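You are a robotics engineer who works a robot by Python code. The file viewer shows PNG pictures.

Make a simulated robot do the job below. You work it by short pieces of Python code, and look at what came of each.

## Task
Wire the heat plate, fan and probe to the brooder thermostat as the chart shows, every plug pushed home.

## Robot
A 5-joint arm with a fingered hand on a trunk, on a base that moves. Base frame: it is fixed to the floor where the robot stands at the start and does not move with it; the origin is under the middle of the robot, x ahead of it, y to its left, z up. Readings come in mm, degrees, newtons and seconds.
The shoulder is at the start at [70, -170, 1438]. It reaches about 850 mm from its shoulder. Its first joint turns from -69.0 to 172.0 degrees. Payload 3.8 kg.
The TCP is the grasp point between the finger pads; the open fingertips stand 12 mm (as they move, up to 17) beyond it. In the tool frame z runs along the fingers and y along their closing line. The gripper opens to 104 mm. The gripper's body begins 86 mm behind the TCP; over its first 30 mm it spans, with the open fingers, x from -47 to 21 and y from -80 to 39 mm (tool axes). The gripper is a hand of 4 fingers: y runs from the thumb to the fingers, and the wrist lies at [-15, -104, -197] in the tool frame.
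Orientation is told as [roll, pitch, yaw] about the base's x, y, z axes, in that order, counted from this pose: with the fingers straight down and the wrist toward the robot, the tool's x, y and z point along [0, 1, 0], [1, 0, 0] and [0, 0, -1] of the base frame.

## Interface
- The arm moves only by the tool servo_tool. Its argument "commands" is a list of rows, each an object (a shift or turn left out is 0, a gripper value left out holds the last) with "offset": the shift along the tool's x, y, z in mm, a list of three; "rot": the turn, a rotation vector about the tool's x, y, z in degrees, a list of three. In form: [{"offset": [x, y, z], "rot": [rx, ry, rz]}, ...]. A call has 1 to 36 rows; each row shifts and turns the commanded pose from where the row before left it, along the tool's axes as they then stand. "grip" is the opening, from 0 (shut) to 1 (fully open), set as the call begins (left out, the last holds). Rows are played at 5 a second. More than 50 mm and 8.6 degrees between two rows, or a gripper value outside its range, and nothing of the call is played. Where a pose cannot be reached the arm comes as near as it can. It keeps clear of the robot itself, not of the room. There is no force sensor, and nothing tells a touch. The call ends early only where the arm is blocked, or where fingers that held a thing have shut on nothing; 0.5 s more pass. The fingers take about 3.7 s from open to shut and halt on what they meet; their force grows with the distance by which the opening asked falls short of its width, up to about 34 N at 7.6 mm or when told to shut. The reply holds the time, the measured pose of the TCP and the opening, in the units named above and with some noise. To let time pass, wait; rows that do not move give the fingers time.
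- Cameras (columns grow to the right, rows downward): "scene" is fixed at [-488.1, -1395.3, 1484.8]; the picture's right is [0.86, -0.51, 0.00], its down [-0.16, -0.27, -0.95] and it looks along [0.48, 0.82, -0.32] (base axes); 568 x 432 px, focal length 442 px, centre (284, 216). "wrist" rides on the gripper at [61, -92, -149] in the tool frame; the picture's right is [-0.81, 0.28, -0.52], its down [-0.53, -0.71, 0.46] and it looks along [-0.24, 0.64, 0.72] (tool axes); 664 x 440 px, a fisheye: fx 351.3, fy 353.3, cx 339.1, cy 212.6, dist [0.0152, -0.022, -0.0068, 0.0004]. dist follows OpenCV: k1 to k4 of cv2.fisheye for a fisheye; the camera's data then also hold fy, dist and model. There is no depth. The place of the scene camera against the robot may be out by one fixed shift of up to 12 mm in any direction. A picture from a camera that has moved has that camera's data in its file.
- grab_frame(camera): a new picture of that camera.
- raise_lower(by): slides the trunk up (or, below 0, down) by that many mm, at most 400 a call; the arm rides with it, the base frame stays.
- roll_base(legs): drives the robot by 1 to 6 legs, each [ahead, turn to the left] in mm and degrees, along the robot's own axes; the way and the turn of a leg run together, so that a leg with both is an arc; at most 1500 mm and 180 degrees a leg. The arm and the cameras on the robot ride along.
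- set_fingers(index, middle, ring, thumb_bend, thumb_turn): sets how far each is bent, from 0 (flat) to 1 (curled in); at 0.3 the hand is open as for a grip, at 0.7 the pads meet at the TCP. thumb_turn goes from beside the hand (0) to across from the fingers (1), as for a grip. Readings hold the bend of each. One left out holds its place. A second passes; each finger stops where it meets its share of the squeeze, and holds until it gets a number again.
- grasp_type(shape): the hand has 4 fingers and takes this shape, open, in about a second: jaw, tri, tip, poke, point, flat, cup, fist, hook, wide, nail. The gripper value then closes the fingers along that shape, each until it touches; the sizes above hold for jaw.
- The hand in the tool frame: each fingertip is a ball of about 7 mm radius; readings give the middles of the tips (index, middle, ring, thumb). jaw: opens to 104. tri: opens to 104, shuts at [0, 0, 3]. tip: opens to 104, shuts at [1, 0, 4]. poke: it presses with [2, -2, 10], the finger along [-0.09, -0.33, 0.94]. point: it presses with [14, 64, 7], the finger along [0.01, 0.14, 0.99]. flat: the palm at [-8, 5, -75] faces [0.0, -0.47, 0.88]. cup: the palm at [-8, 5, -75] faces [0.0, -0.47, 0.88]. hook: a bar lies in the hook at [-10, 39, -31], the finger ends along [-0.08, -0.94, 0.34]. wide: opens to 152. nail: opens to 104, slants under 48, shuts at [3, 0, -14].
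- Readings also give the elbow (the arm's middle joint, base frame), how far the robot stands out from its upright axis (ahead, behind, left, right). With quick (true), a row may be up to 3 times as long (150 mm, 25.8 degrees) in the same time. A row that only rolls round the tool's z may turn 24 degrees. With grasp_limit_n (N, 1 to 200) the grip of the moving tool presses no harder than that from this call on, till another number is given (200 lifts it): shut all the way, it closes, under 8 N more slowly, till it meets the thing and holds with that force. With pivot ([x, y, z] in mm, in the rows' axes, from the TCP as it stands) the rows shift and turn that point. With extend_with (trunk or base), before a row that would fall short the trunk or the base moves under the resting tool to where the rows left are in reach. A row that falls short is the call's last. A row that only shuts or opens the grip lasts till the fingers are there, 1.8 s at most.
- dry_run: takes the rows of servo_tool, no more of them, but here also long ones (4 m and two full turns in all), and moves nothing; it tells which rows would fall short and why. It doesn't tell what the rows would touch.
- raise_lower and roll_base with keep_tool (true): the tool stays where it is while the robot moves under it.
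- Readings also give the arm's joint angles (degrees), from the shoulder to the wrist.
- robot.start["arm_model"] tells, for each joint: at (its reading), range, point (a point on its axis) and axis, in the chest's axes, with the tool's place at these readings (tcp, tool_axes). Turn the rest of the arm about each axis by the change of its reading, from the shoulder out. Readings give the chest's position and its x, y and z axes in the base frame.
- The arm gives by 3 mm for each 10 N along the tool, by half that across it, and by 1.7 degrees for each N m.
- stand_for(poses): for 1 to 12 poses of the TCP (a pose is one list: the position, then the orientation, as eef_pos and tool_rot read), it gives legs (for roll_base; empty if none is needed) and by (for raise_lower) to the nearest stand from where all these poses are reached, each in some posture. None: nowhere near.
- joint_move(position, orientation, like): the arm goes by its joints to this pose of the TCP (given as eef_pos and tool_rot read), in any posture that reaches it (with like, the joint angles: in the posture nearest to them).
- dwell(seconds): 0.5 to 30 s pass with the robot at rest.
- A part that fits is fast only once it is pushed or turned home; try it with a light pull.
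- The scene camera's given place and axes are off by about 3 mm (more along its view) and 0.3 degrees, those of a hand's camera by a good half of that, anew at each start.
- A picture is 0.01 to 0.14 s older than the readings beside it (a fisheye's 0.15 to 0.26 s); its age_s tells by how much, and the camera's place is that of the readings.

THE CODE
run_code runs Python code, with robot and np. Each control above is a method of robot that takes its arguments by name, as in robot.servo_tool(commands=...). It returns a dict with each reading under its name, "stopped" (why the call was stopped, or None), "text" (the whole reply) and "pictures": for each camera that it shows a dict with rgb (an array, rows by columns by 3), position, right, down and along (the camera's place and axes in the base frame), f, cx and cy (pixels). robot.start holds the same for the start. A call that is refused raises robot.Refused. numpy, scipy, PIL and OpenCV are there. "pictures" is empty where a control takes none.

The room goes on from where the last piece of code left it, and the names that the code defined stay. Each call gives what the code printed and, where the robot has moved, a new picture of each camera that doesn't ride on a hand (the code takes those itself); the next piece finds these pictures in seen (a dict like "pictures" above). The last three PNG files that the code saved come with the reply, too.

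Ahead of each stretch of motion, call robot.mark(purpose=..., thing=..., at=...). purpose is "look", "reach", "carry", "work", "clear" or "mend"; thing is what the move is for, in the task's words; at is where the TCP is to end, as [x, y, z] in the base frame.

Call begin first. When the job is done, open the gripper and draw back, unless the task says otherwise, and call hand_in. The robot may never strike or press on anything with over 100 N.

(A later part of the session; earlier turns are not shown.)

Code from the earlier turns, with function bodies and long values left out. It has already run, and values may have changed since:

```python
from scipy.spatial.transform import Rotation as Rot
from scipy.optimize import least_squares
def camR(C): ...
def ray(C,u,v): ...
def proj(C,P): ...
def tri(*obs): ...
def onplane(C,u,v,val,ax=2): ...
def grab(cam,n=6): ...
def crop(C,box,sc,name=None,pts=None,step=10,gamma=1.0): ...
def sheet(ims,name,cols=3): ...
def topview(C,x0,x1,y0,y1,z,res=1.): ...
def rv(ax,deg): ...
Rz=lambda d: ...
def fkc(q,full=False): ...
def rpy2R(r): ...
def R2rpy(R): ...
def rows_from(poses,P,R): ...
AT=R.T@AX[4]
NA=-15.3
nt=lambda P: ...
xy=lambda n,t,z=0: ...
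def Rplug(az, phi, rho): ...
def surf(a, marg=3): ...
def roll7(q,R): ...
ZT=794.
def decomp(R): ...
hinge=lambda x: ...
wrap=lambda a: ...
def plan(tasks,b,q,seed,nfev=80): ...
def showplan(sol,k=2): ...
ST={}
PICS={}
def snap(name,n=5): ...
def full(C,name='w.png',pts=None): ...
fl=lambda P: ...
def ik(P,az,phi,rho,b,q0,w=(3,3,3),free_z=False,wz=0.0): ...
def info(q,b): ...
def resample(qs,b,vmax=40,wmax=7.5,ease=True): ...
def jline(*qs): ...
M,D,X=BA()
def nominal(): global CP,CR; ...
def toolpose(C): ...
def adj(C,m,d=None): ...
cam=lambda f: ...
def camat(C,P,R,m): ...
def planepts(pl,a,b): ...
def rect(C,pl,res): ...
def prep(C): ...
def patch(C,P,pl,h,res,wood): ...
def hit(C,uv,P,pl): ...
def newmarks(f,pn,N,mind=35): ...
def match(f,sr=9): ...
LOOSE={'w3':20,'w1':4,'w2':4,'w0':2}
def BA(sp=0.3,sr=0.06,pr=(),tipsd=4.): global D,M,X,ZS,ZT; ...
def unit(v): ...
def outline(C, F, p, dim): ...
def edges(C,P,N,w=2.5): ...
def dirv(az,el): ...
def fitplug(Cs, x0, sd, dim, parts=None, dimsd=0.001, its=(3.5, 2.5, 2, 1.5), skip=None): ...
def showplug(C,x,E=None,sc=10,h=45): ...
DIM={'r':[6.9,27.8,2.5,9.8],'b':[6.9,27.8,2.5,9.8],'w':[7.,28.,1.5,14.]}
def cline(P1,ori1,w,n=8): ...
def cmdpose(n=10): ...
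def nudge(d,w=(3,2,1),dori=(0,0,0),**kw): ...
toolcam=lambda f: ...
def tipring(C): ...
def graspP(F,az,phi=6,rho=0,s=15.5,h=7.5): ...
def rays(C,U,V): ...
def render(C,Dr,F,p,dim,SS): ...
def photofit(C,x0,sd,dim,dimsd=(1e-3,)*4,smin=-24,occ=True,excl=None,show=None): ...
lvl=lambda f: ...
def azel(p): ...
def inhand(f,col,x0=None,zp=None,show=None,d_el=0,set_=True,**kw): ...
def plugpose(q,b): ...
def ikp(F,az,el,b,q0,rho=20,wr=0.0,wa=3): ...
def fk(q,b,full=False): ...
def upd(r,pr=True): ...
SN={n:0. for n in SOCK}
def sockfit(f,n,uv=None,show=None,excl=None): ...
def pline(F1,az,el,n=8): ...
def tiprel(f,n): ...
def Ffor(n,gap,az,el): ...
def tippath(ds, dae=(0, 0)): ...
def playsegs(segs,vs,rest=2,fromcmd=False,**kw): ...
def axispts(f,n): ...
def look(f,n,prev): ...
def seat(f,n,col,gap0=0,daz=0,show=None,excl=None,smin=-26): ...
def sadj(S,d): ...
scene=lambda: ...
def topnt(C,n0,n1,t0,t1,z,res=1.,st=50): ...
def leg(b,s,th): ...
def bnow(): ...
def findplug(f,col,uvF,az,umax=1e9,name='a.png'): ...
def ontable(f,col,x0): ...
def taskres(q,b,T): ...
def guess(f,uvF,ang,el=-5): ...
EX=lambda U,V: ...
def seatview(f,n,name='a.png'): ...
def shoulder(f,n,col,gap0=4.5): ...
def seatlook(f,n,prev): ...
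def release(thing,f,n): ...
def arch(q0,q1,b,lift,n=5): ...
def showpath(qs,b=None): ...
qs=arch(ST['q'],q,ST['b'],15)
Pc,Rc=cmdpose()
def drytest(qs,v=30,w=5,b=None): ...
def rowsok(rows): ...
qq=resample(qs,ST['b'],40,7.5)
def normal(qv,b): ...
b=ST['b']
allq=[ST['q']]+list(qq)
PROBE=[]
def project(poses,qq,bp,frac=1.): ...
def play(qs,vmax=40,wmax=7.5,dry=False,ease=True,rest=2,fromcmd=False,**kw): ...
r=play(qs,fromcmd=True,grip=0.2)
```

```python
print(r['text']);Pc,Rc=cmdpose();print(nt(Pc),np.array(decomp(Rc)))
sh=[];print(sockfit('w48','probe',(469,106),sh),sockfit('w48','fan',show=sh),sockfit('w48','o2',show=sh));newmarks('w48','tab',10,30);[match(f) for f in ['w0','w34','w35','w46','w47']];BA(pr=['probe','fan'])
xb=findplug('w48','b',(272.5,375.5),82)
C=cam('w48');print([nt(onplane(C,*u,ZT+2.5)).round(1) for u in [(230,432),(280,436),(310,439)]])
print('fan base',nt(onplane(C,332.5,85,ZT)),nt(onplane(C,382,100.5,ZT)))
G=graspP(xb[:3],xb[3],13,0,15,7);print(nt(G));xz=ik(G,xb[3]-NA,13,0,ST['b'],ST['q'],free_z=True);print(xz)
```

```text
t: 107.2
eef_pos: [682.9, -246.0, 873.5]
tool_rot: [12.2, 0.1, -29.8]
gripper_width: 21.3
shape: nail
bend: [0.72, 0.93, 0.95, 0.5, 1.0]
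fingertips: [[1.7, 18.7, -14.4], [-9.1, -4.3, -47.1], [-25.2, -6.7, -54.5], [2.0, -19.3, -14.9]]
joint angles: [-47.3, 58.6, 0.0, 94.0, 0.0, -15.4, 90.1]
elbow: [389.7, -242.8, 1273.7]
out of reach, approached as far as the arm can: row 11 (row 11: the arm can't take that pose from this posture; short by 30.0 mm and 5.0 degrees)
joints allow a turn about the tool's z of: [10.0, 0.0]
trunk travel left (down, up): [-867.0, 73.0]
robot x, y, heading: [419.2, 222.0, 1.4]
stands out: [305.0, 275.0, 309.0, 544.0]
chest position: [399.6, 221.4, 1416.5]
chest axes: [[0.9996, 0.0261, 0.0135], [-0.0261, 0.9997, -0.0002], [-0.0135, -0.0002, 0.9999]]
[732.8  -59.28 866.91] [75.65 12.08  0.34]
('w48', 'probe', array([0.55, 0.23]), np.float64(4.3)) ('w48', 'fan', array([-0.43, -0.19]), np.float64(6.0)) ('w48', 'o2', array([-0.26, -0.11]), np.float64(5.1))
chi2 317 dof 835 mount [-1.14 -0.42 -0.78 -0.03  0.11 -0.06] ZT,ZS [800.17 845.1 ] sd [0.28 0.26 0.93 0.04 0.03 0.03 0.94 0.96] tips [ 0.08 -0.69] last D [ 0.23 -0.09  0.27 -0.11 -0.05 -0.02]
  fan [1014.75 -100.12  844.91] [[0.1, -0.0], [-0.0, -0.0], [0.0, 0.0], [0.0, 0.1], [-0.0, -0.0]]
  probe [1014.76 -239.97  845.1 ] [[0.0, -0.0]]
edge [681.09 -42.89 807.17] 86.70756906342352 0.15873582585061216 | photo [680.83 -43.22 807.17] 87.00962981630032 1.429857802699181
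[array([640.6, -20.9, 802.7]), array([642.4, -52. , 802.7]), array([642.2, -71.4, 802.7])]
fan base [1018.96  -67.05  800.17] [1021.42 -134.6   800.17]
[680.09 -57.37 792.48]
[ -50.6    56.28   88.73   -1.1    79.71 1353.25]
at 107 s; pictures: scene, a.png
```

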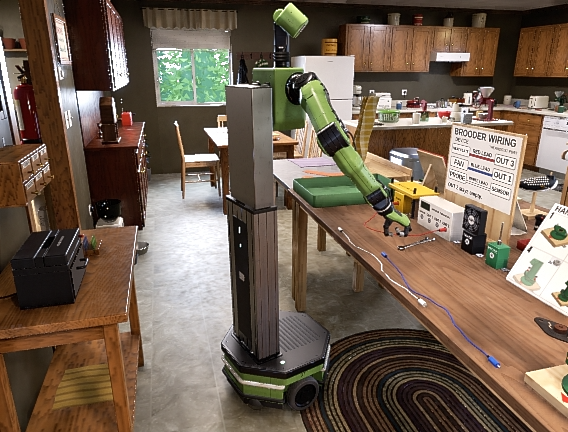

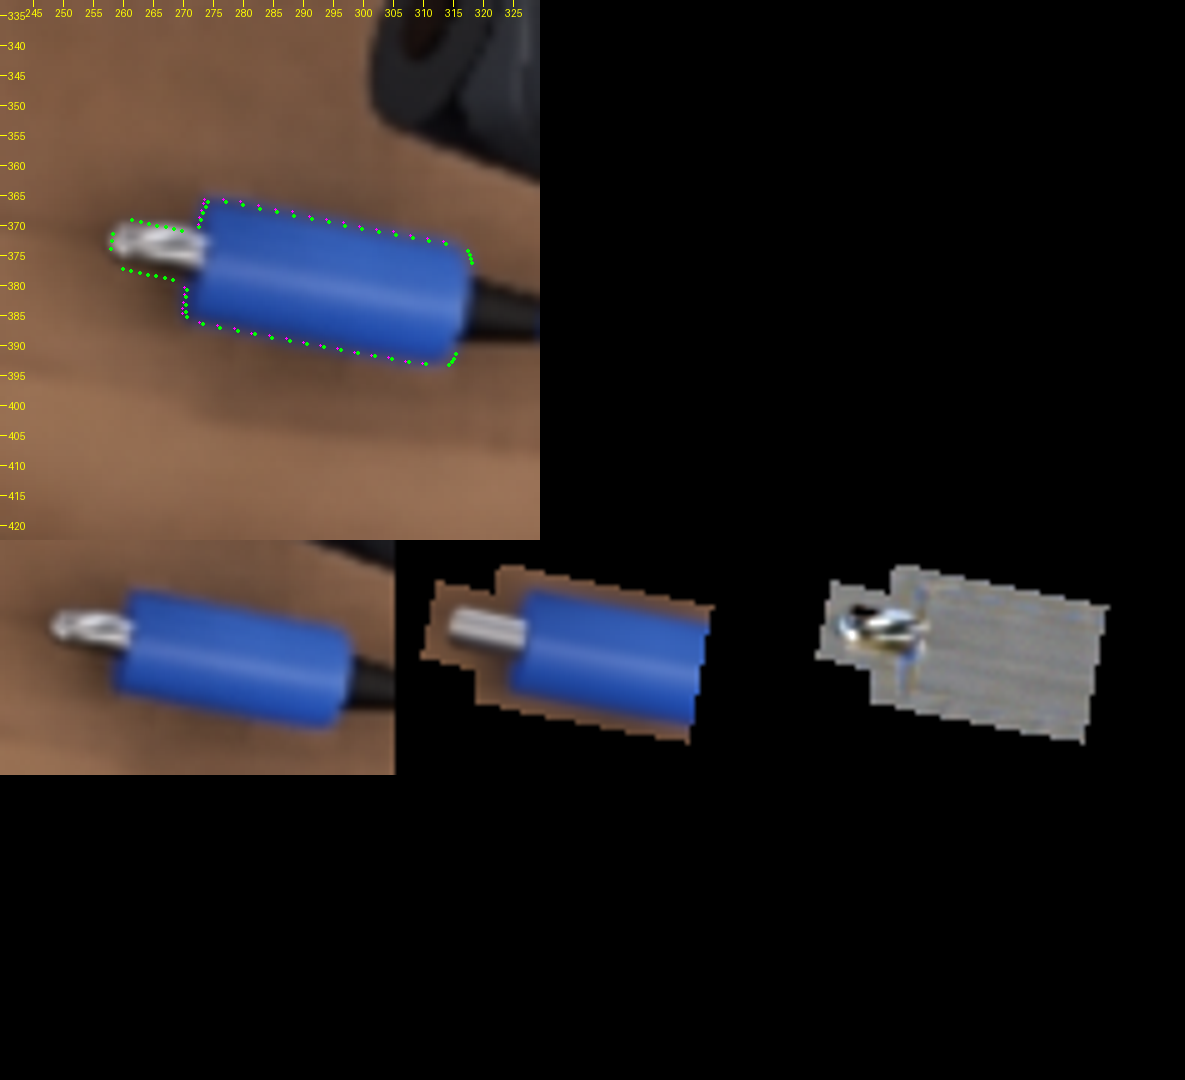

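```python
print(nt(fk(ST['q'],bnow())[0]),np.array(decomp(fk(ST['q'],bnow())[1])))
def play(qs,vmax=40,wmax=7.5,dry=False,ease=True,rest=2,fromcmd=False,keep=True,**kw):
    b=ST['b'];qq=resample(qs,b,vmax,wmax,ease);ps=[fk(q,b) for q in qq]
    if fromcmd:
        st=cmdpose();lag=(st[0]-ST['P'])*keep
        rows=rows_from(project([(P_+lag,R_) for P_,R_ in ps],qq,bnow()+[0,0,0,2],.85),*st)
    else: rows=rows_from(ps,*fk(qs[0],b))
    rows+=[{'offset':[0,0,0]}]*rest;ok=rowsok(rows)
    if dry or ok!='ok': print(len(rows),'rows DRY:',ok);return None
    r=upd(robot.servo_tool(commands=rows,**kw));print('  rows',len(rows),'miss nt',nt(ST['P']-fk(qq[-1],b)[0]),[l for l in r['text'].split('\n') if 'reach' in l]);return r
bb=ST['b'].copy();bb[3]-=60;q=ik(G+[0,0,18],xb[3]-NA,13,0,bb,xz[:5],w=(3,1,2));qs=jline(ST['q'],q);showpath(qs)
r=play(qs,vmax=25,fromcmd=True,rest=0)
if r: r=upd(robot.raise_lower(by=-57));r=upd(robot.dwell(seconds=.5))
snap('w49');print(match('w49'));BA();C=cam('w49')
def replug(f,col,x0,smin=-8):
    C=cam(f);x_,E,rms=fitplug([C],x0[:5],[3,3,.05,1,.05],DIM[col],parts=['sideA','sideB','front'],skip=lambda e,K,s:(s<smin),its=(4,3,2,1.5));print('plug',nt(x_[:3]),x_[3]-NA,'tool at',nt(C['Pt']),'F in tool',C['Rt'].T@(x_[:3]-C['Pt']))
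    showplug(C,x_,E[0],5,90).save('a.png');return x_
xb2=replug('w49','b',xb)
```

```text
[735.62 -52.86 868.59] [75.44 11.66  0.77]
   q [-47.3  58.6  94.  -15.4  90.1] nt [723.61 -57.08 873.5 ] ori [75.54 12.05  0.1 ] elbow [ 422. -133. 1274.]
   q [-48.32  59.06  93.45 -13.    89.55] nt [717.34 -57.16 872.46] ori [77.39 12.42  0.49] elbow [ 422. -134. 1277.]
   q [-49.51  59.59  92.81 -10.2   88.9 ] nt [709.82 -57.23 871.51] ori [79.55 12.91  0.94] elbow [ 422. -136. 1281.]
   q [-50.53  60.05  92.26  -7.8   88.34] nt [703.2  -57.28 870.91] ori [81.38 13.36  1.33] elbow [ 421. -138. 1285.]
   q [-51.72  60.58  91.63  -4.99  87.7 ] nt [695.3  -57.31 870.47] ori [83.52 13.94  1.77] elbow [ 421. -139. 1289.]
   q [-52.74  61.04  91.08  -2.59  87.14] nt [688.36 -57.34 870.34] ori [85.35 14.49  2.14] elbow [ 421. -141. 1292.]
   q [-53.93  61.57  90.44   0.21  86.5 ] nt [680.11 -57.37 870.46] ori [87.47 15.18  2.56] elbow [ 421. -142. 1296.]
t 108.2 stop: None | nt [683.18 -55.6  871.4 ] az,phi,rho [87.2 15.1  2.4] w 21.3 q [-53.5  61.2  90.6  -0.4  86.2] base [ 326.9   318.65 1416.5 ] 16.8 [ 0.   -0.79] | err [ 0.1  -0.2   0.62] [0.13 0.1  0.03]
  rows 3 miss nt [3.08 1.77 0.94] []
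t 109.4 stop: None | nt [683.36 -55.86 814.8 ] az,phi,rho [87.4 15.1  2.3] w 21.3 q [-53.6  61.3  90.7  -0.3  86.2] base [ 327.28  316.89 1359.5 ] 16.8 [-0.01 -0.8 ] | err [0.28 0.68 0.47] [0.03 0.01 0.05]
t 110.0 stop: None | nt [683.03 -56.16 814.5 ] az,phi,rho [87.4 15.1  2.3] w 21.3 q [-53.6  61.3  90.7  -0.3  86.2] base [ 327.33  316.7  1359.5 ] 16.8 [-0.   -0.79] | err [-0.07  0.6   0.26] [0.02 0.01 0.05]
12
chi2 320 dof 859 mount [-1.09 -0.4  -0.47 -0.03  0.1  -0.06] ZT,ZS [799.87 844.81] sd [0.27 0.25 0.87 0.04 0.03 0.03 0.87 0.89] tips [ 0.42 -0.79] last D [-0.08  0.18 -0.02 -0.    0.01 -0.  ]
plug [681.06 -43.01 807.18] 86.71334823552414 tool at [682.71 -56.13 814.51] F in tool [10.66 -1.95 10.55]
at 110 s; pictures: scene, a.png
```

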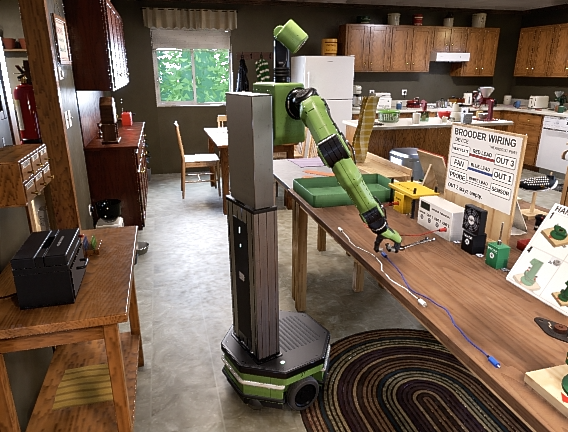

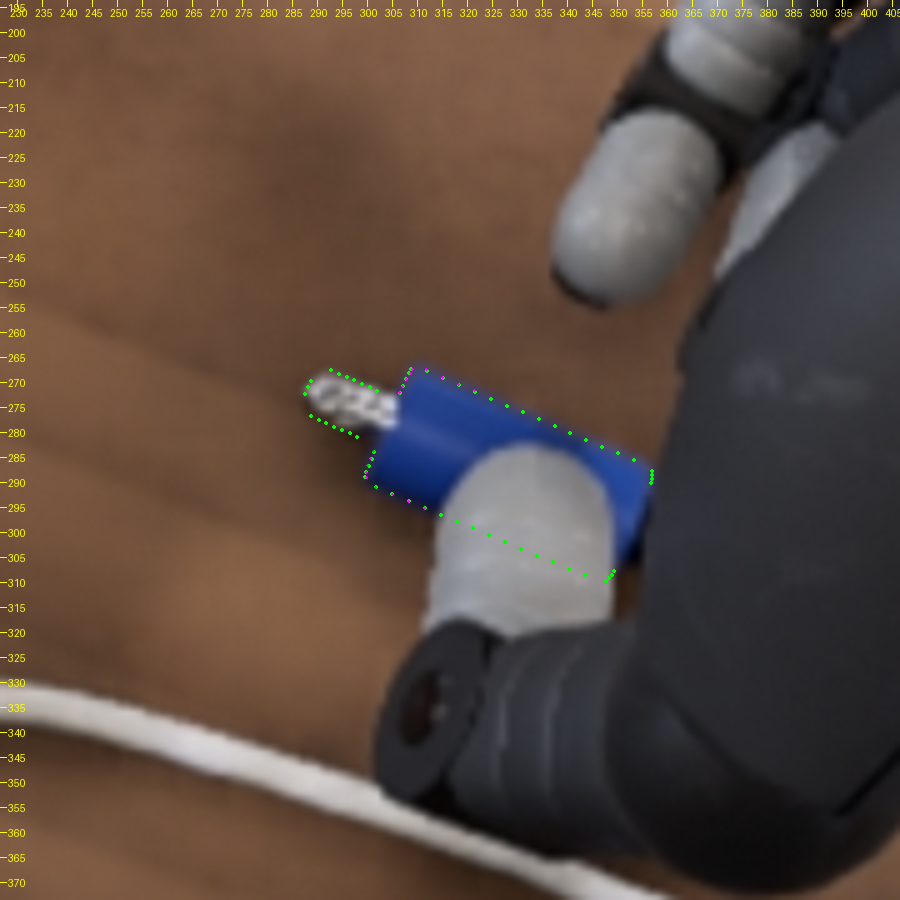

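```python
G=graspP(xb2[:3],xb2[3],13,1,15,5.8)+xy(1.8,0,0)
qs=cline(ST['P']+G-cam('w49')['Pt'],[xb2[3]-NA,13,1],(3,1,2));print(info(qs[-1],ST['b']))
r=play(qs,vmax=7);print(r['fingertips'])
snap('w50');print(match('w50'));BA();xb3=replug('w50','b',xb2,-20)
```

```text
q [-48.93  53.85  88.5   -3.32  76.45] nt [682.1  -57.17 790.99] ori [86.4  11.19 -0.78] elbow [ 398. -125. 1205.]
t 111.4 stop: None | nt [680.28 -55.98 793.6 ] az,phi,rho [86.7 11.4 -0.5] w 21.0 q [-49.5  54.3  88.9  -3.2  76.8] base [ 326.86  317.3  1359.6 ] 16.79 [-0.04 -0.81] | err [0.5  0.57 1.11] [ 0.09 -0.03 -0.05]
  rows 7 miss nt [-1.82  1.19  2.61] []
[[1.7, 18.7, -14.4], [-9.1, -4.3, -47.1], [-25.2, -6.7, -54.5], [2.3, -18.7, -16.0]]
7
chi2 326 dof 873 mount [-1.1  -0.46 -0.43 -0.02  0.11 -0.07] ZT,ZS [799.93 844.88] sd [0.26 0.25 0.86 0.04 0.03 0.03 0.86 0.88] tips [ 0.43 -0.84] last D [-0.34  0.11 -0.17 -0.03  0.   -0.01]
plug [681.67 -42.88 807.18] 84.58312181862235 tool at [680.2  -55.91 793.15] F in tool [ 15.58   0.84 -11.18]
at 111 s; pictures: scene, a.png
```

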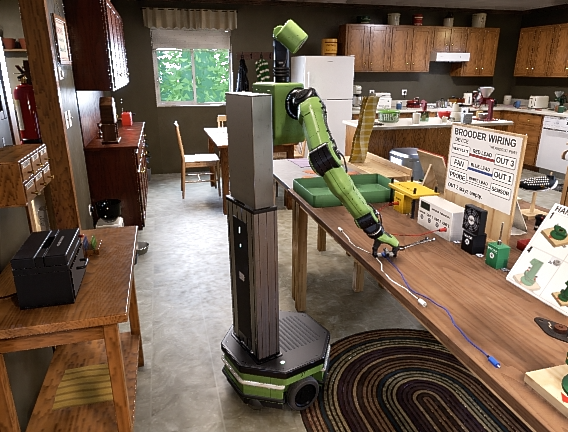

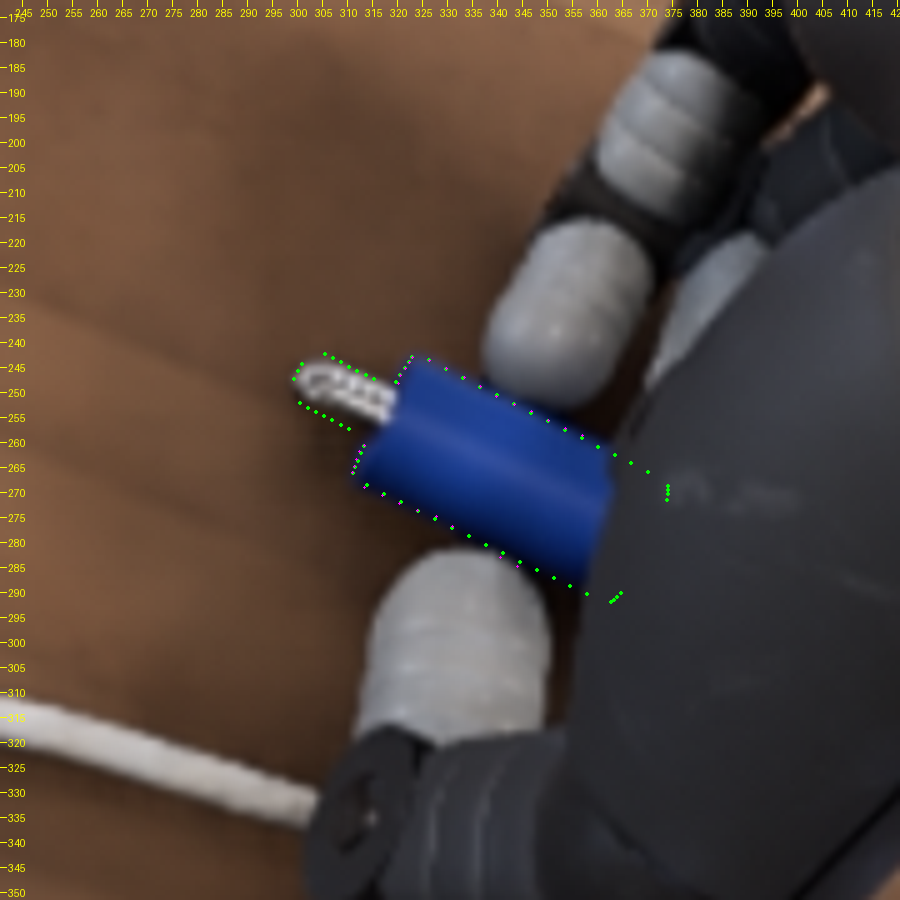

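```python
r=upd(robot.servo_tool(commands=[{'offset':[0,0,0]}]*2,grip=0,grasp_limit_n=6));print(r['fingertips'])
snap('w51');print(match('w51'));BA();ontable('w51','b',xb3)
tasks=[('o1','i',985,165,3,10),('bR','g',655,-340,-100,12),('fan','i',985,-100,3,10)]
o=showplan([plan(tasks,bnow(),ST['q'],sd) for sd in range(4)],1)
q1=o[0][3]
for dz,s_ in [(0,0),(40,0),(40,60),(60,90)]:
    bb=leg(ST['b'],s_,0);bb[3]+=dz;print(dz,s_)
    for gap,h in [(-5,0),(45,5),(100,100)]: print('  ',info(ikp(Ffor('o1',gap,0,0)+[0,0,h],0,0,bb,q1),bb))
```

```text
t 113.0 stop: None | nt [680.23 -55.78 793.2 ] az,phi,rho [86.8 11.2 -0.7] w 9.2 q [-49.3  54.2  88.8  -3.2  76.6] base [ 325.94  319.53 1359.9 ] 16.79 [-0.05 -0.84] | err [-0.61 -1.2   0.31] [-0.04  0.01  0.02]
[[4.4, 10.2, -14.4], [-7.6, -3.8, -53.2], [-25.1, -7.0, -59.8], [2.4, -14.4, -15.8]]
7
chi2 336 dof 887 mount [-1.09 -0.49 -0.47 -0.02  0.11 -0.07] ZT,ZS [800.02 844.97] sd [0.26 0.24 0.85 0.04 0.03 0.03 0.86 0.88] tips [ 0.43 -0.87] last D [-0.39  0.09 -0.31  0.03  0.05 -0.06]
on table: F [15.62  2.09 11.58] [  2.03 -11.22] zp 14.12753064421409 1.666625683012025
[np.float64(9.3), np.float64(9.3), np.float64(9.3), np.float64(9.3)]
9.26215988066994
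  o1 [-19.88  -1.85] [ 326.63  319.34 1317.92] 15 [ 32.1   14.2   61.98 -87.77 100.18] [ 3.   10.   25.96]
  bR [115.74 -31.38] [ 440.91  317.67 1267.74] -17 [  33.93   35.32   39.74 -105.81  148.99] [-99.92  12.08   0.37]
  fan [-14.42   6.84] [ 426.88  320.94 1269.65] -10 [ 35.59  15.36  64.89 -88.    74.6 ] [ 3.   10.   20.93]
0 0
   q [ 34.06  14.9   47.64 -77.41 106.42] nt [996.63 170.17 831.35] ori [-2.22 10.24 26.48] elbow [ 670.  154. 1110.]
   q [ 22.36  15.09  68.25 -86.94 108.9 ] nt [946.63 169.56 836.22] ori [-2.19 10.3  25.04] elbow [ 617.  137. 1072.]
   q [  15.23   17.35   98.24 -110.6   109.84] nt [891.63 168.6  931.02] ori [-2.15 10.42 22.25] elbow [ 584.  113. 1058.]
40 0
   q [ 38.45  14.17  31.29 -65.13 106.03] nt [996.63 170.46 831.45] ori [-2.24 10.19 27.7 ] elbow [ 687.  163. 1166.]
   q [ 23.44  14.23  58.58 -78.15 109.05] nt [946.63 169.79 836.3 ] ori [-2.21 10.26 25.96] elbow [ 621.  143. 1114.]
   q [  13.32   16.44   92.78 -103.15  110.67] nt [891.63 168.8  931.07] ori [-2.16 10.39 23.06] elbow [ 573.  115. 1093.]
40 60
   q [ 21.66  15.47  59.73 -77.82 108.9 ] nt [996.63 169.72 831.19] ori [-2.19 10.32 24.6 ] elbow [ 671.  151. 1111.]
   q [ 11.44  15.7   75.85 -84.28 111.4 ] nt [946.63 169.25 836.12] ori [-2.17 10.36 23.73] elbow [ 620.  134. 1089.]
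   q [   3.35   18.41  105.28 -106.69  113.12] nt [891.63 168.23 930.92] ori [-2.12 10.48 20.72] elbow [ 581.  106. 1083.]
60 90
   q [ 16.27  15.72  63.57 -76.6  110.14] nt [996.63 169.57 831.14] ori [-2.17 10.35 23.96] elbow [ 674.  150. 1118.]
   q [  6.41  15.94  78.26 -81.94 112.68] nt [946.63 169.15 836.09] ori [-2.16 10.37 23.33] elbow [ 622.  133. 1101.]
   q [  -2.49   18.88  107.71 -103.69  114.94] nt [891.63 168.12 930.89] ori [-2.12 10.5  20.27] elbow [ 579.  103. 1100.]
at 113 s; pictures: scene, a.png
```

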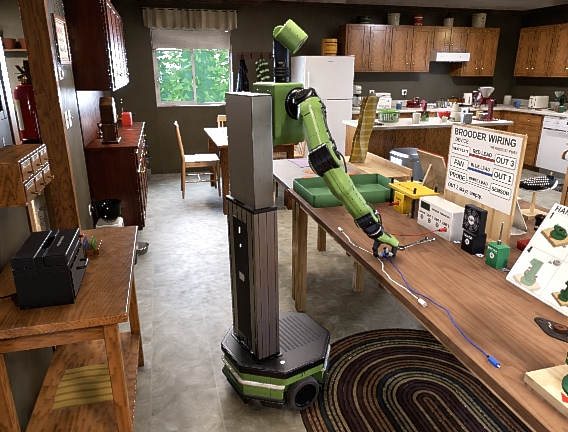

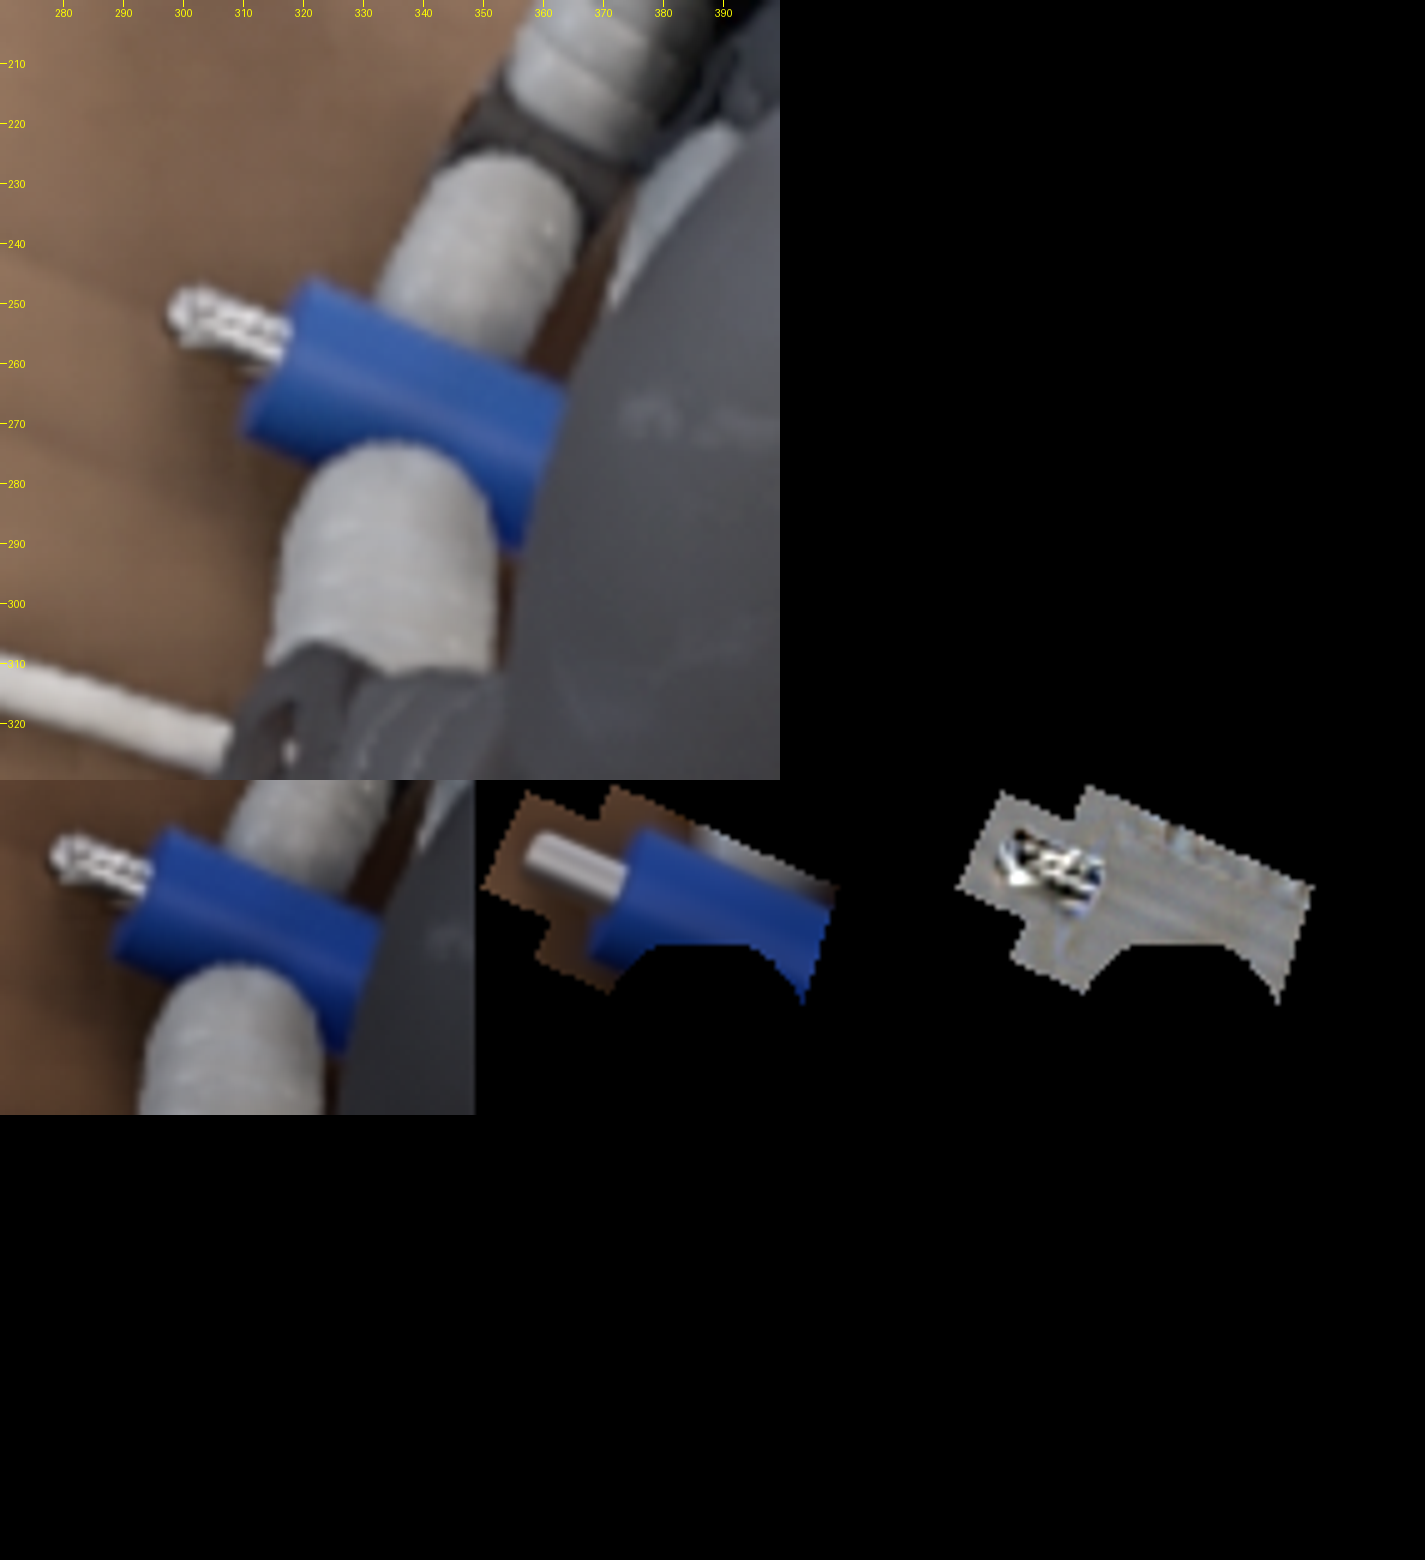

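```python
robot.mark(purpose='carry',thing='blue lead, plug for OUT 1',at=fl(xy(990,170,831)))
r=upd(robot.raise_lower(by=45));print(r['fingertips'])
if r['gripper_width']>4:
    r=upd(robot.roll_base(legs=[[70,-2]]))
    qa=ikp(Ffor('o1',110,0,0)+[0,0,95],0,0,ST['b'],q1);qb=ikp(Ffor('o1',45,0,0)+[0,0,5],3,0,ST['b'],q1)
    qs=arch(ST['q'],qa,ST['b'],45);qs=jline(*qs[::17],qb);showpath(qs)
    r=play(qs,vmax=32,wmax=6.5,fromcmd=True,keep=False,grip=0,grasp_limit_n=8)
snap('w52');print(match('w52'));BA();full(cam('w52'))
```

```text
t 114.2 stop: None | nt [680.69 -57.11 835.3 ] az,phi,rho [86.6 11.4 -0.7] w 7.9 q [-49.   53.7  88.4  -2.9  76.3] base [ 326.46  316.87 1405.9 ] 16.8 [ 0.02 -0.79] | err [ 0.33 -0.79 -1.23] [-0.    0.12  0.01]
[[4.1, 10.9, -13.0], [-8.6, -2.8, -55.0], [-25.2, -7.1, -61.8], [3.4, -14.7, -14.7]]
t 115.9 stop: None | nt [733.6  -48.13 835.7 ] az,phi,rho [84.7 11.3 -0.9] w 7.9 q [-49.   53.6  88.5  -3.1  76.2] base [ 392.08  336.59 1404.7 ] 14.88 [-0.03 -0.85] | err [0.32 0.11 0.08] [-0.06 -0.04  0.09]
   q [-49.   53.6  88.5  -3.1  76.2] nt [733.6  -48.13 835.7 ] ori [84.61 11.34 -0.84] elbow [ 448. -107. 1250.]
   q [-37.87  53.03  97.33 -22.91  83.76] nt [834.48 -13.62 880.79] ori [71.99 13.34 -6.11] elbow [ 477.  -97. 1225.]
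   q [-26.52  46.55 103.94 -44.52  91.01] nt [890.18  18.95 915.53] ori [53.2  19.05 -6.  ] elbow [ 495.  -66. 1183.]
   q [-15.98  37.03 108.06 -65.95  98.27] nt [911.13  58.15 933.  ] ori [33.69 23.8   1.5 ] elbow [ 515.  -18. 1137.]
   q [ -6.11  25.99 108.91 -87.3  105.61] nt [906.39 111.66 933.21] ori [14.87 21.31 13.72] elbow [ 543.   47. 1100.]
   q [   2.42   16.06  105.4  -104.74  112.19] nt [889.58 173.33 926.14] ori [-2.37 10.52 23.12] elbow [ 574.  112. 1082.]
   q [ 10.86  14.38  76.3  -82.76 107.1 ] nt [946.41 168.78 836.19] ori [ 0.81 10.32 24.64] elbow [ 618.  134. 1090.]
t 122.4 stop: None | nt [944.36 168.67 837.5 ] az,phi,rho [ 0.8 10.4 24.6] w 8.5 q [ 10.2  14.4  77.4 -83.1 107.4] base [ 395.05  338.23 1405.4 ] 14.87 [-0.02 -0.78] | err [-1.4  -1.33  0.32] [-0.05  0.01  0.07]
  rows 24 miss nt [-2.05 -0.11  1.31] []
4
chi2 383 dof 895 mount [-1.07 -0.69 -0.17  0.    0.12 -0.06] ZT,ZS [799.85 844.92] sd [0.26 0.24 0.84 0.04 0.03 0.03 0.84 0.86] tips [ 0.75 -1.16] last D [ 0.72  0.88 -1.42  0.01  0.02 -0.01]
at 122 s; pictures: scene, w.png
```

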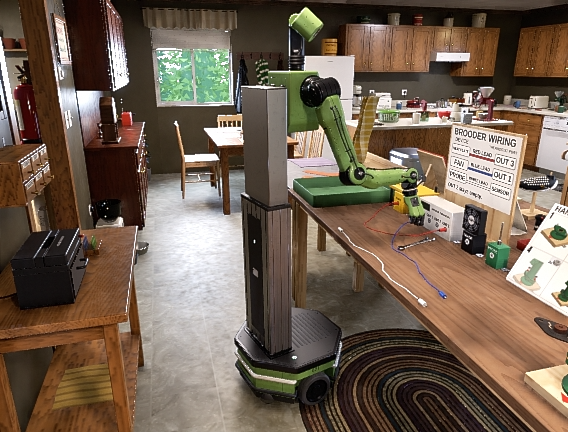

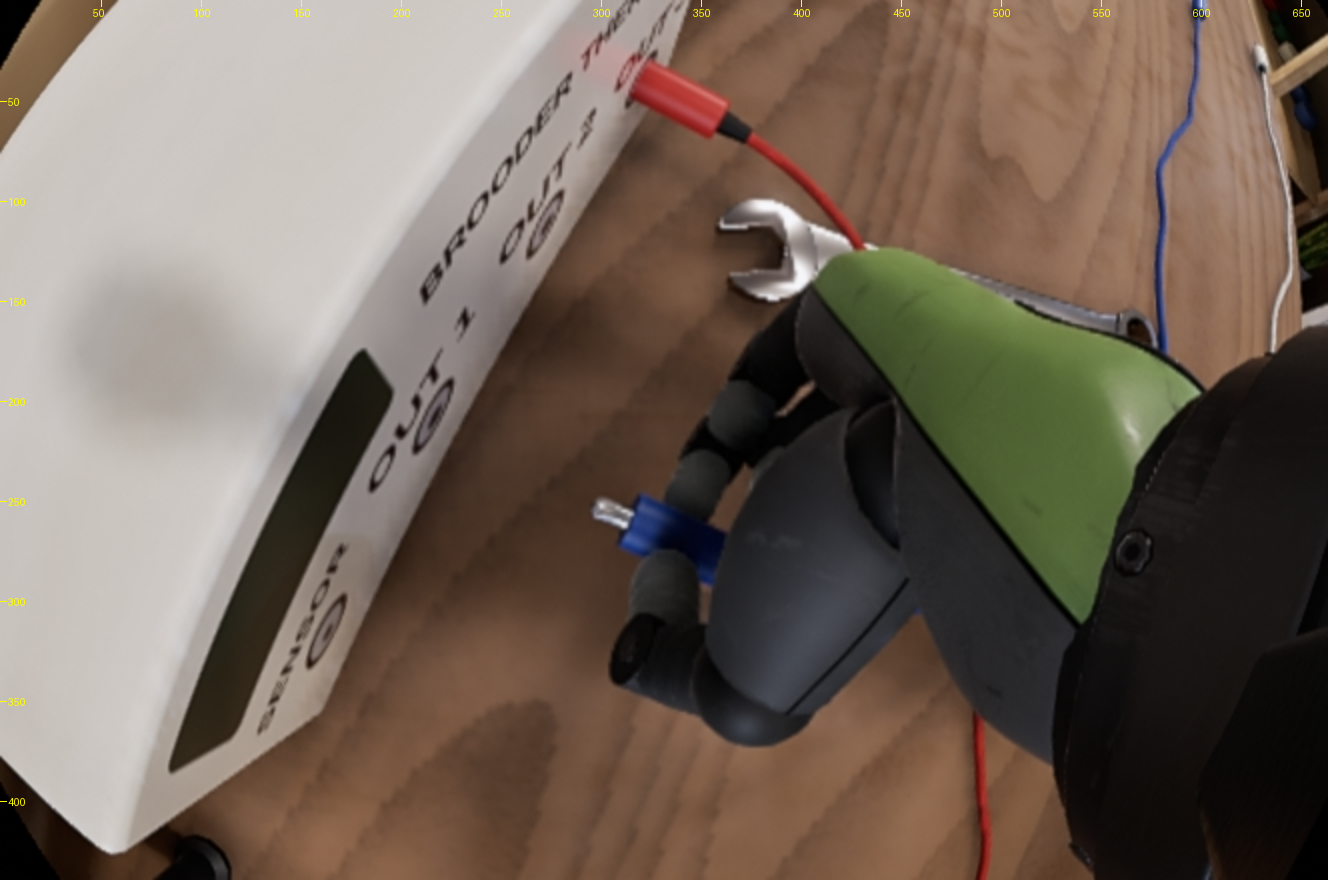

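```python
LOOSE['w52']=4;LOOSE['w46']=4
print([sockfit('w52',n) for n in ['sens','o1','o2']]);BA(pr=['o1']);newmarks('w52','tab',10,30)
sh=[];inhand('w52','b',show=sh);e,ae=tiprel('w52','o1');e+=nt(PICS['w52']['tp'][0]-cam('w52')['Pt'])
r=playsegs(tippath([(-12-e[0],-e[1],-e[2]+.3)],(0-ae[0],1.-ae[1])),[9])
def aim(f,n,col,socks,**kw):
    snap(f);LOOSE[f]=2;print(match(f));BA(pr=[n]);sh=[]
    inhand(f,col,show=sh,**kw);sheet([crop(cam(f),(245,180,395,330),6,gamma=.7,pts=proj(cam(f),X[n]))]+sh,'a.png',1);Pc,Rc=cmdpose();print('lag',nt(Pc-cam(f)['Pt']));return tiprel(f,n)
e,ae=aim('w53','o1','b',[])
```

```text
[('w52', 'sens', array([-0.26, -1.69]), np.float64(8.0)), ('w52', 'o1', array([-0.43, -1.65]), np.float64(9.0)), ('w52', 'o2', array([-0.75, -1.82]), np.float64(10.7))]
chi2 344 dof 901 mount [-1.14 -0.49 -0.56 -0.03  0.11 -0.08] ZT,ZS [800.04 845.  ] sd [0.26 0.25 0.86 0.04 0.03 0.03 0.86 0.88] tips [ 0.27 -0.91] last D [ 1.31  1.19 -0.81  0.08 -0.01 -0.03]
  o1 [1014.1   165.11  845.01] [[0.1, 0.1], [0.0, 0.0], [0.0, -0.0], [-0.0, -0.0], [0.0, 0.0], [-0.0, 0.0], [-0.0, 0.0]]
w52 F [16.36  2.8  12.11] az,el [ 2.44 -8.47] pinch [ 2.8   2.23 14.13] tip [25.65  3.2  10.72] rms 2.98
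tip rel socket (n,t,z) [-45.28   1.51   6.64] az,el [2.13 2.74]
t 124.4 stop: None | nt [979.88 167.71 830.6 ] az,phi,rho [-2.   8.4 25. ] w 8.4 q [ 18.6  14.1  64.3 -80.2 107. ] base [ 395.05  338.23 1405.4 ] 14.87 [-0.02 -0.79] | err [-1.   -1.32  0.09] [-0.09  0.08  0.06]
  rows 6 miss nt [ 1.6  -1.98 -0.51] tips [3.9, 11.2, -13.5] [3.4, -14.7, -14.7]
7
chi2 345 dof 915 mount [-1.14 -0.49 -0.55 -0.03  0.11 -0.08] ZT,ZS [800.02 844.97] sd [0.26 0.25 0.86 0.04 0.03 0.03 0.86 0.88] tips [ 0.29 -0.92] last D [ 0.1  -0.19  0.18 -0.03 -0.    0.  ]
  o1 [1014.09  165.12  844.99] [[0.1, 0.1], [0.0, 0.0], [-0.0, -0.0], [-0.0, -0.0], [0.0, 0.0], [-0.0, 0.0], [-0.0, 0.0]]
w53 F [16.4   2.84 12.19] az,el [ 2.26 -8.11] pinch [ 2.8   2.3  14.13] tip [25.7   3.21 10.86] rms 2.96
lag [ 0.3   1.99 -0.44]
tip rel socket (n,t,z) [-11.    -1.49  -0.41] az,el [-0.13  1.22]
at 124 s; pictures: scene, a.png
```

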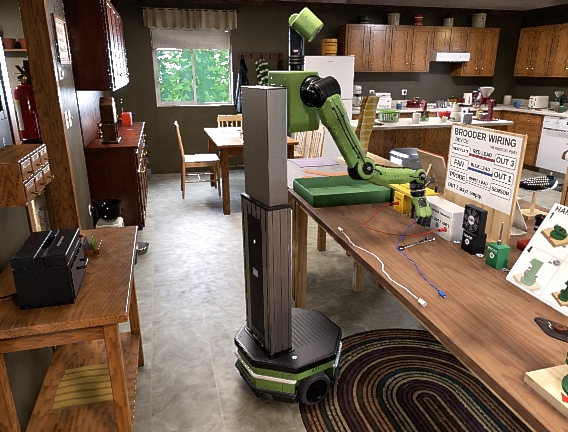

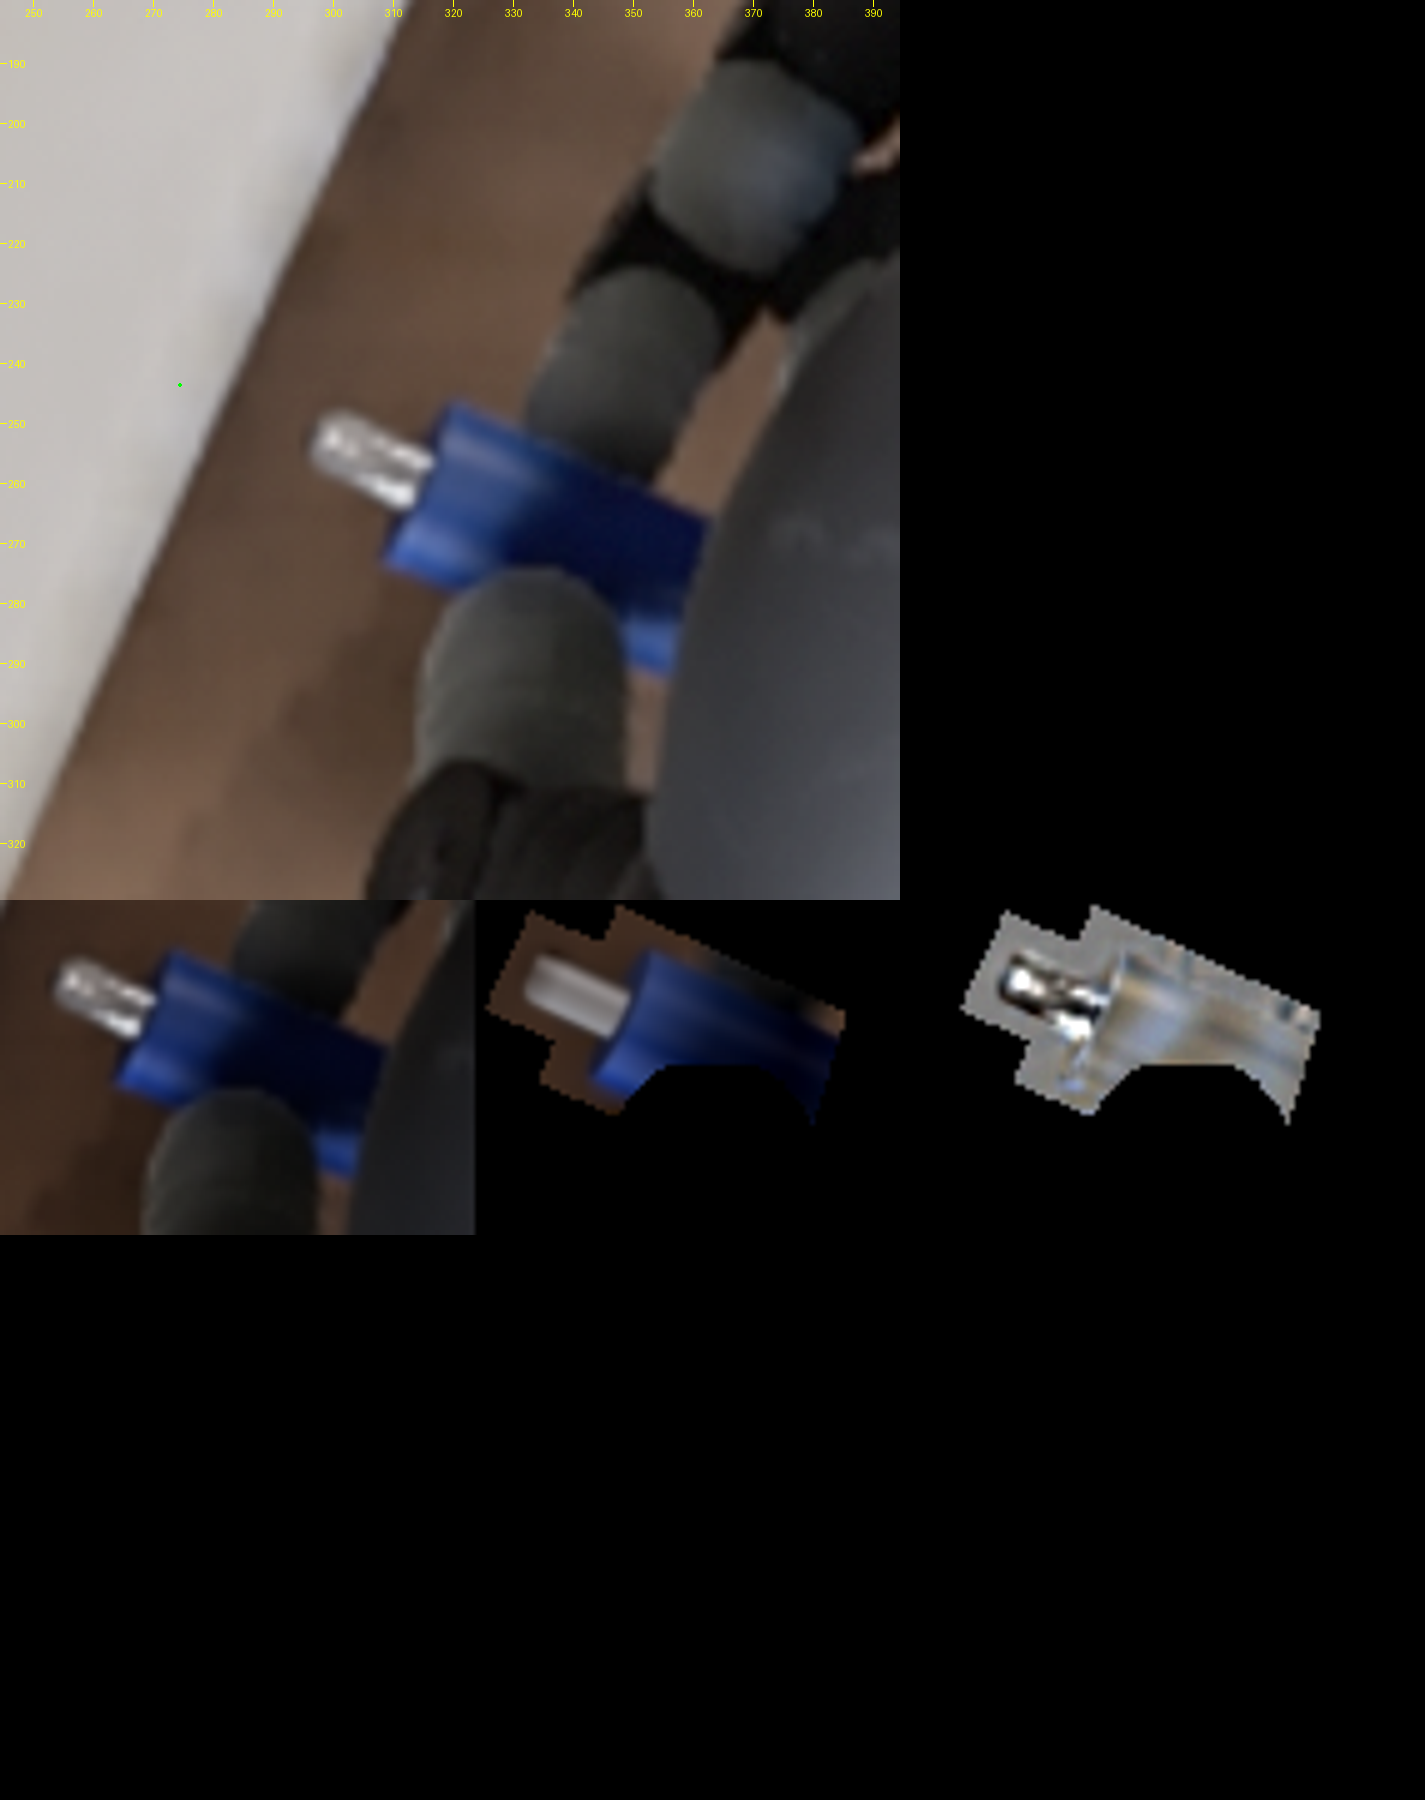

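```python
robot.mark(purpose='work',thing='blue plug into OUT 1',at=fl(ST['P']+xy(17,1.5,0)))
r=playsegs(tippath([(8,1.4,.7),(14,1.5,.8),(22.5,2.4,2.)]),[4,2,2.2])
look('w54','o1','w53')
```

```text
t 127.1 stop: None | nt [998.99 169.83 829.8 ] az,phi,rho [-2.1  8.3 25.7] w 7.9 q [ 23.1  13.8  57.4 -77.7 106.1] base [ 393.61  336.28 1407.5 ] 14.86 [-0.01 -0.83] | err [-0.56 -0.79 -3.11] [-0.03  0.03  0.02]
  rows 13 miss nt [-3.38 -0.42 -2.84] tips [3.1, 10.5, -12.4] [1.4, -13.1, -16.6]
6
chi2 347 dof 927 mount [-1.17 -0.5  -0.57 -0.03  0.11 -0.08] ZT,ZS [800.01 844.97] sd [0.26 0.25 0.85 0.04 0.03 0.03 0.85 0.88] tips [ 0.23 -0.96] last D [-0.11  0.22 -0.04  0.01  0.   -0.03]
  o1 [1014.07  165.1   844.98] [[0.1, 0.1], [0.0, 0.0], [-0.0, -0.0], [-0.0, -0.0], [0.0, 0.0], [-0.0, 0.0], [-0.0, 0.0]]
tip rel socket (n,t,z) [ 8.87  1.   -0.65] az,el [-0.22  1.15]
lag [2.99 1.88 2.14]
at 127 s; pictures: scene, a.png
```

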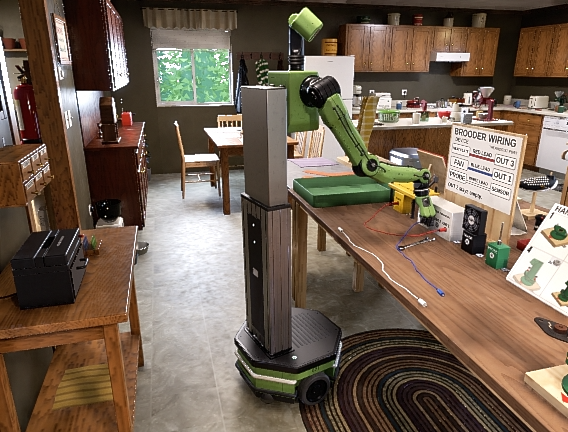

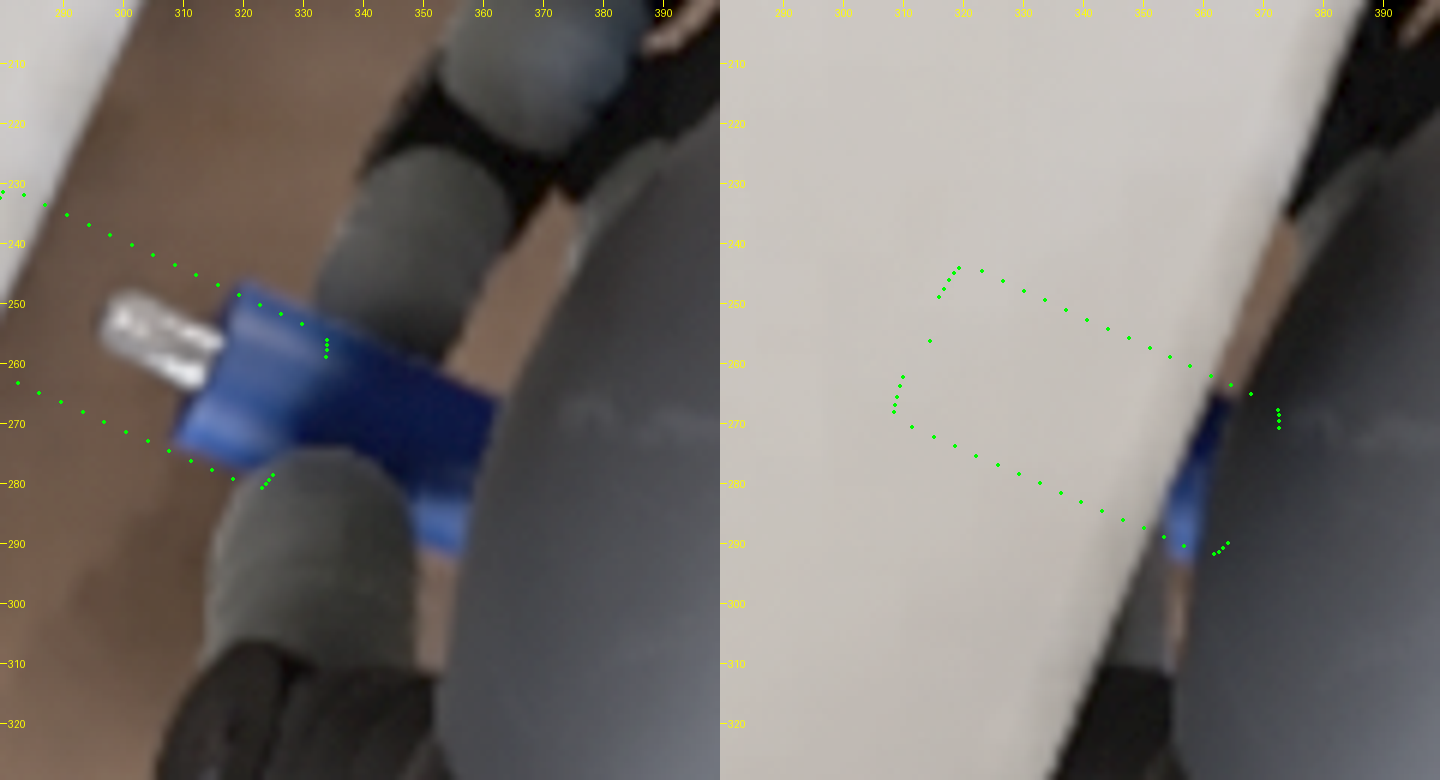

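```python
PC=np.array([2.8,-2.3,-13.6])
def slideback(f,n,col,gap,fn):
    C=cam(f);Pc,Rc=cmdpose();T=X[n]-dirv(NA+SN[n],0)*(gap+DIM[col][1]+5.3);d=nt(T-(Pc+C['Rt']@PC))+LAG0;print('shift',d)
    r=playsegs(tippath([(-2,d[1]*.5,d[2]*.5)]),[4],rest=2,grip=0.22)
    r=playsegs(tippath([(d[0]+2,d[1]*.5,d[2]*.5)]),[9])
    snap(fn);LOOSE[fn]=2;print(match(fn));BA();seatview(fn,n);print('pinch rel',nt(cam(fn)['Pt']+cam(fn)['Rt']@PC-X[n]))
LAG0=np.array([0.3,1.5,0])
slideback('w54','o1','b',4.5,'w55')
```

```text
shift [-26.3   -1.89  -0.56]
t 128.2 stop: None | nt [1000.67  172.05  831.9 ] az,phi,rho [-1.9  8.6 25.8] w 23.6 q [ 22.9  13.8  58.1 -78.  106.1] base [ 394.41  336.4  1406.4 ] 14.88 [-0.02 -0.78] | err [ 0.82  0.28 -1.38] [ 0.03 -0.12 -0.02]
  rows 3 miss nt [3.67 3.19 2.39] tips [1.9, 20.2, -13.1] [1.7, -20.7, -14.5]
t 129.3 stop: None | nt [975.23 169.55 831.2 ] az,phi,rho [-2.   8.4 25.2] w 22.3 q [ 17.5  13.9  66.4 -81.2 107.2] base [ 394.39  336.49 1406.4 ] 14.86 [-0.02 -0.78] | err [ 0.54 -1.08 -1.92] [-0.01  0.03 -0.05]
  rows 5 miss nt [-1.14 -1.44 -0.39] tips [2.0, 19.5, -13.2] [2.2, -19.4, -15.5]
8
chi2 348 dof 943 mount [-1.17 -0.5  -0.56 -0.03  0.1  -0.08] ZT,ZS [800.   844.95] sd [0.26 0.25 0.85 0.04 0.03 0.03 0.85 0.87] tips [ 0.25 -0.97] last D [ 0.15 -0.29  0.15 -0.02 -0.01  0.02]
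pinch rel [-38.09   0.83  -0.25]
at 129 s; pictures: scene, a.png
```

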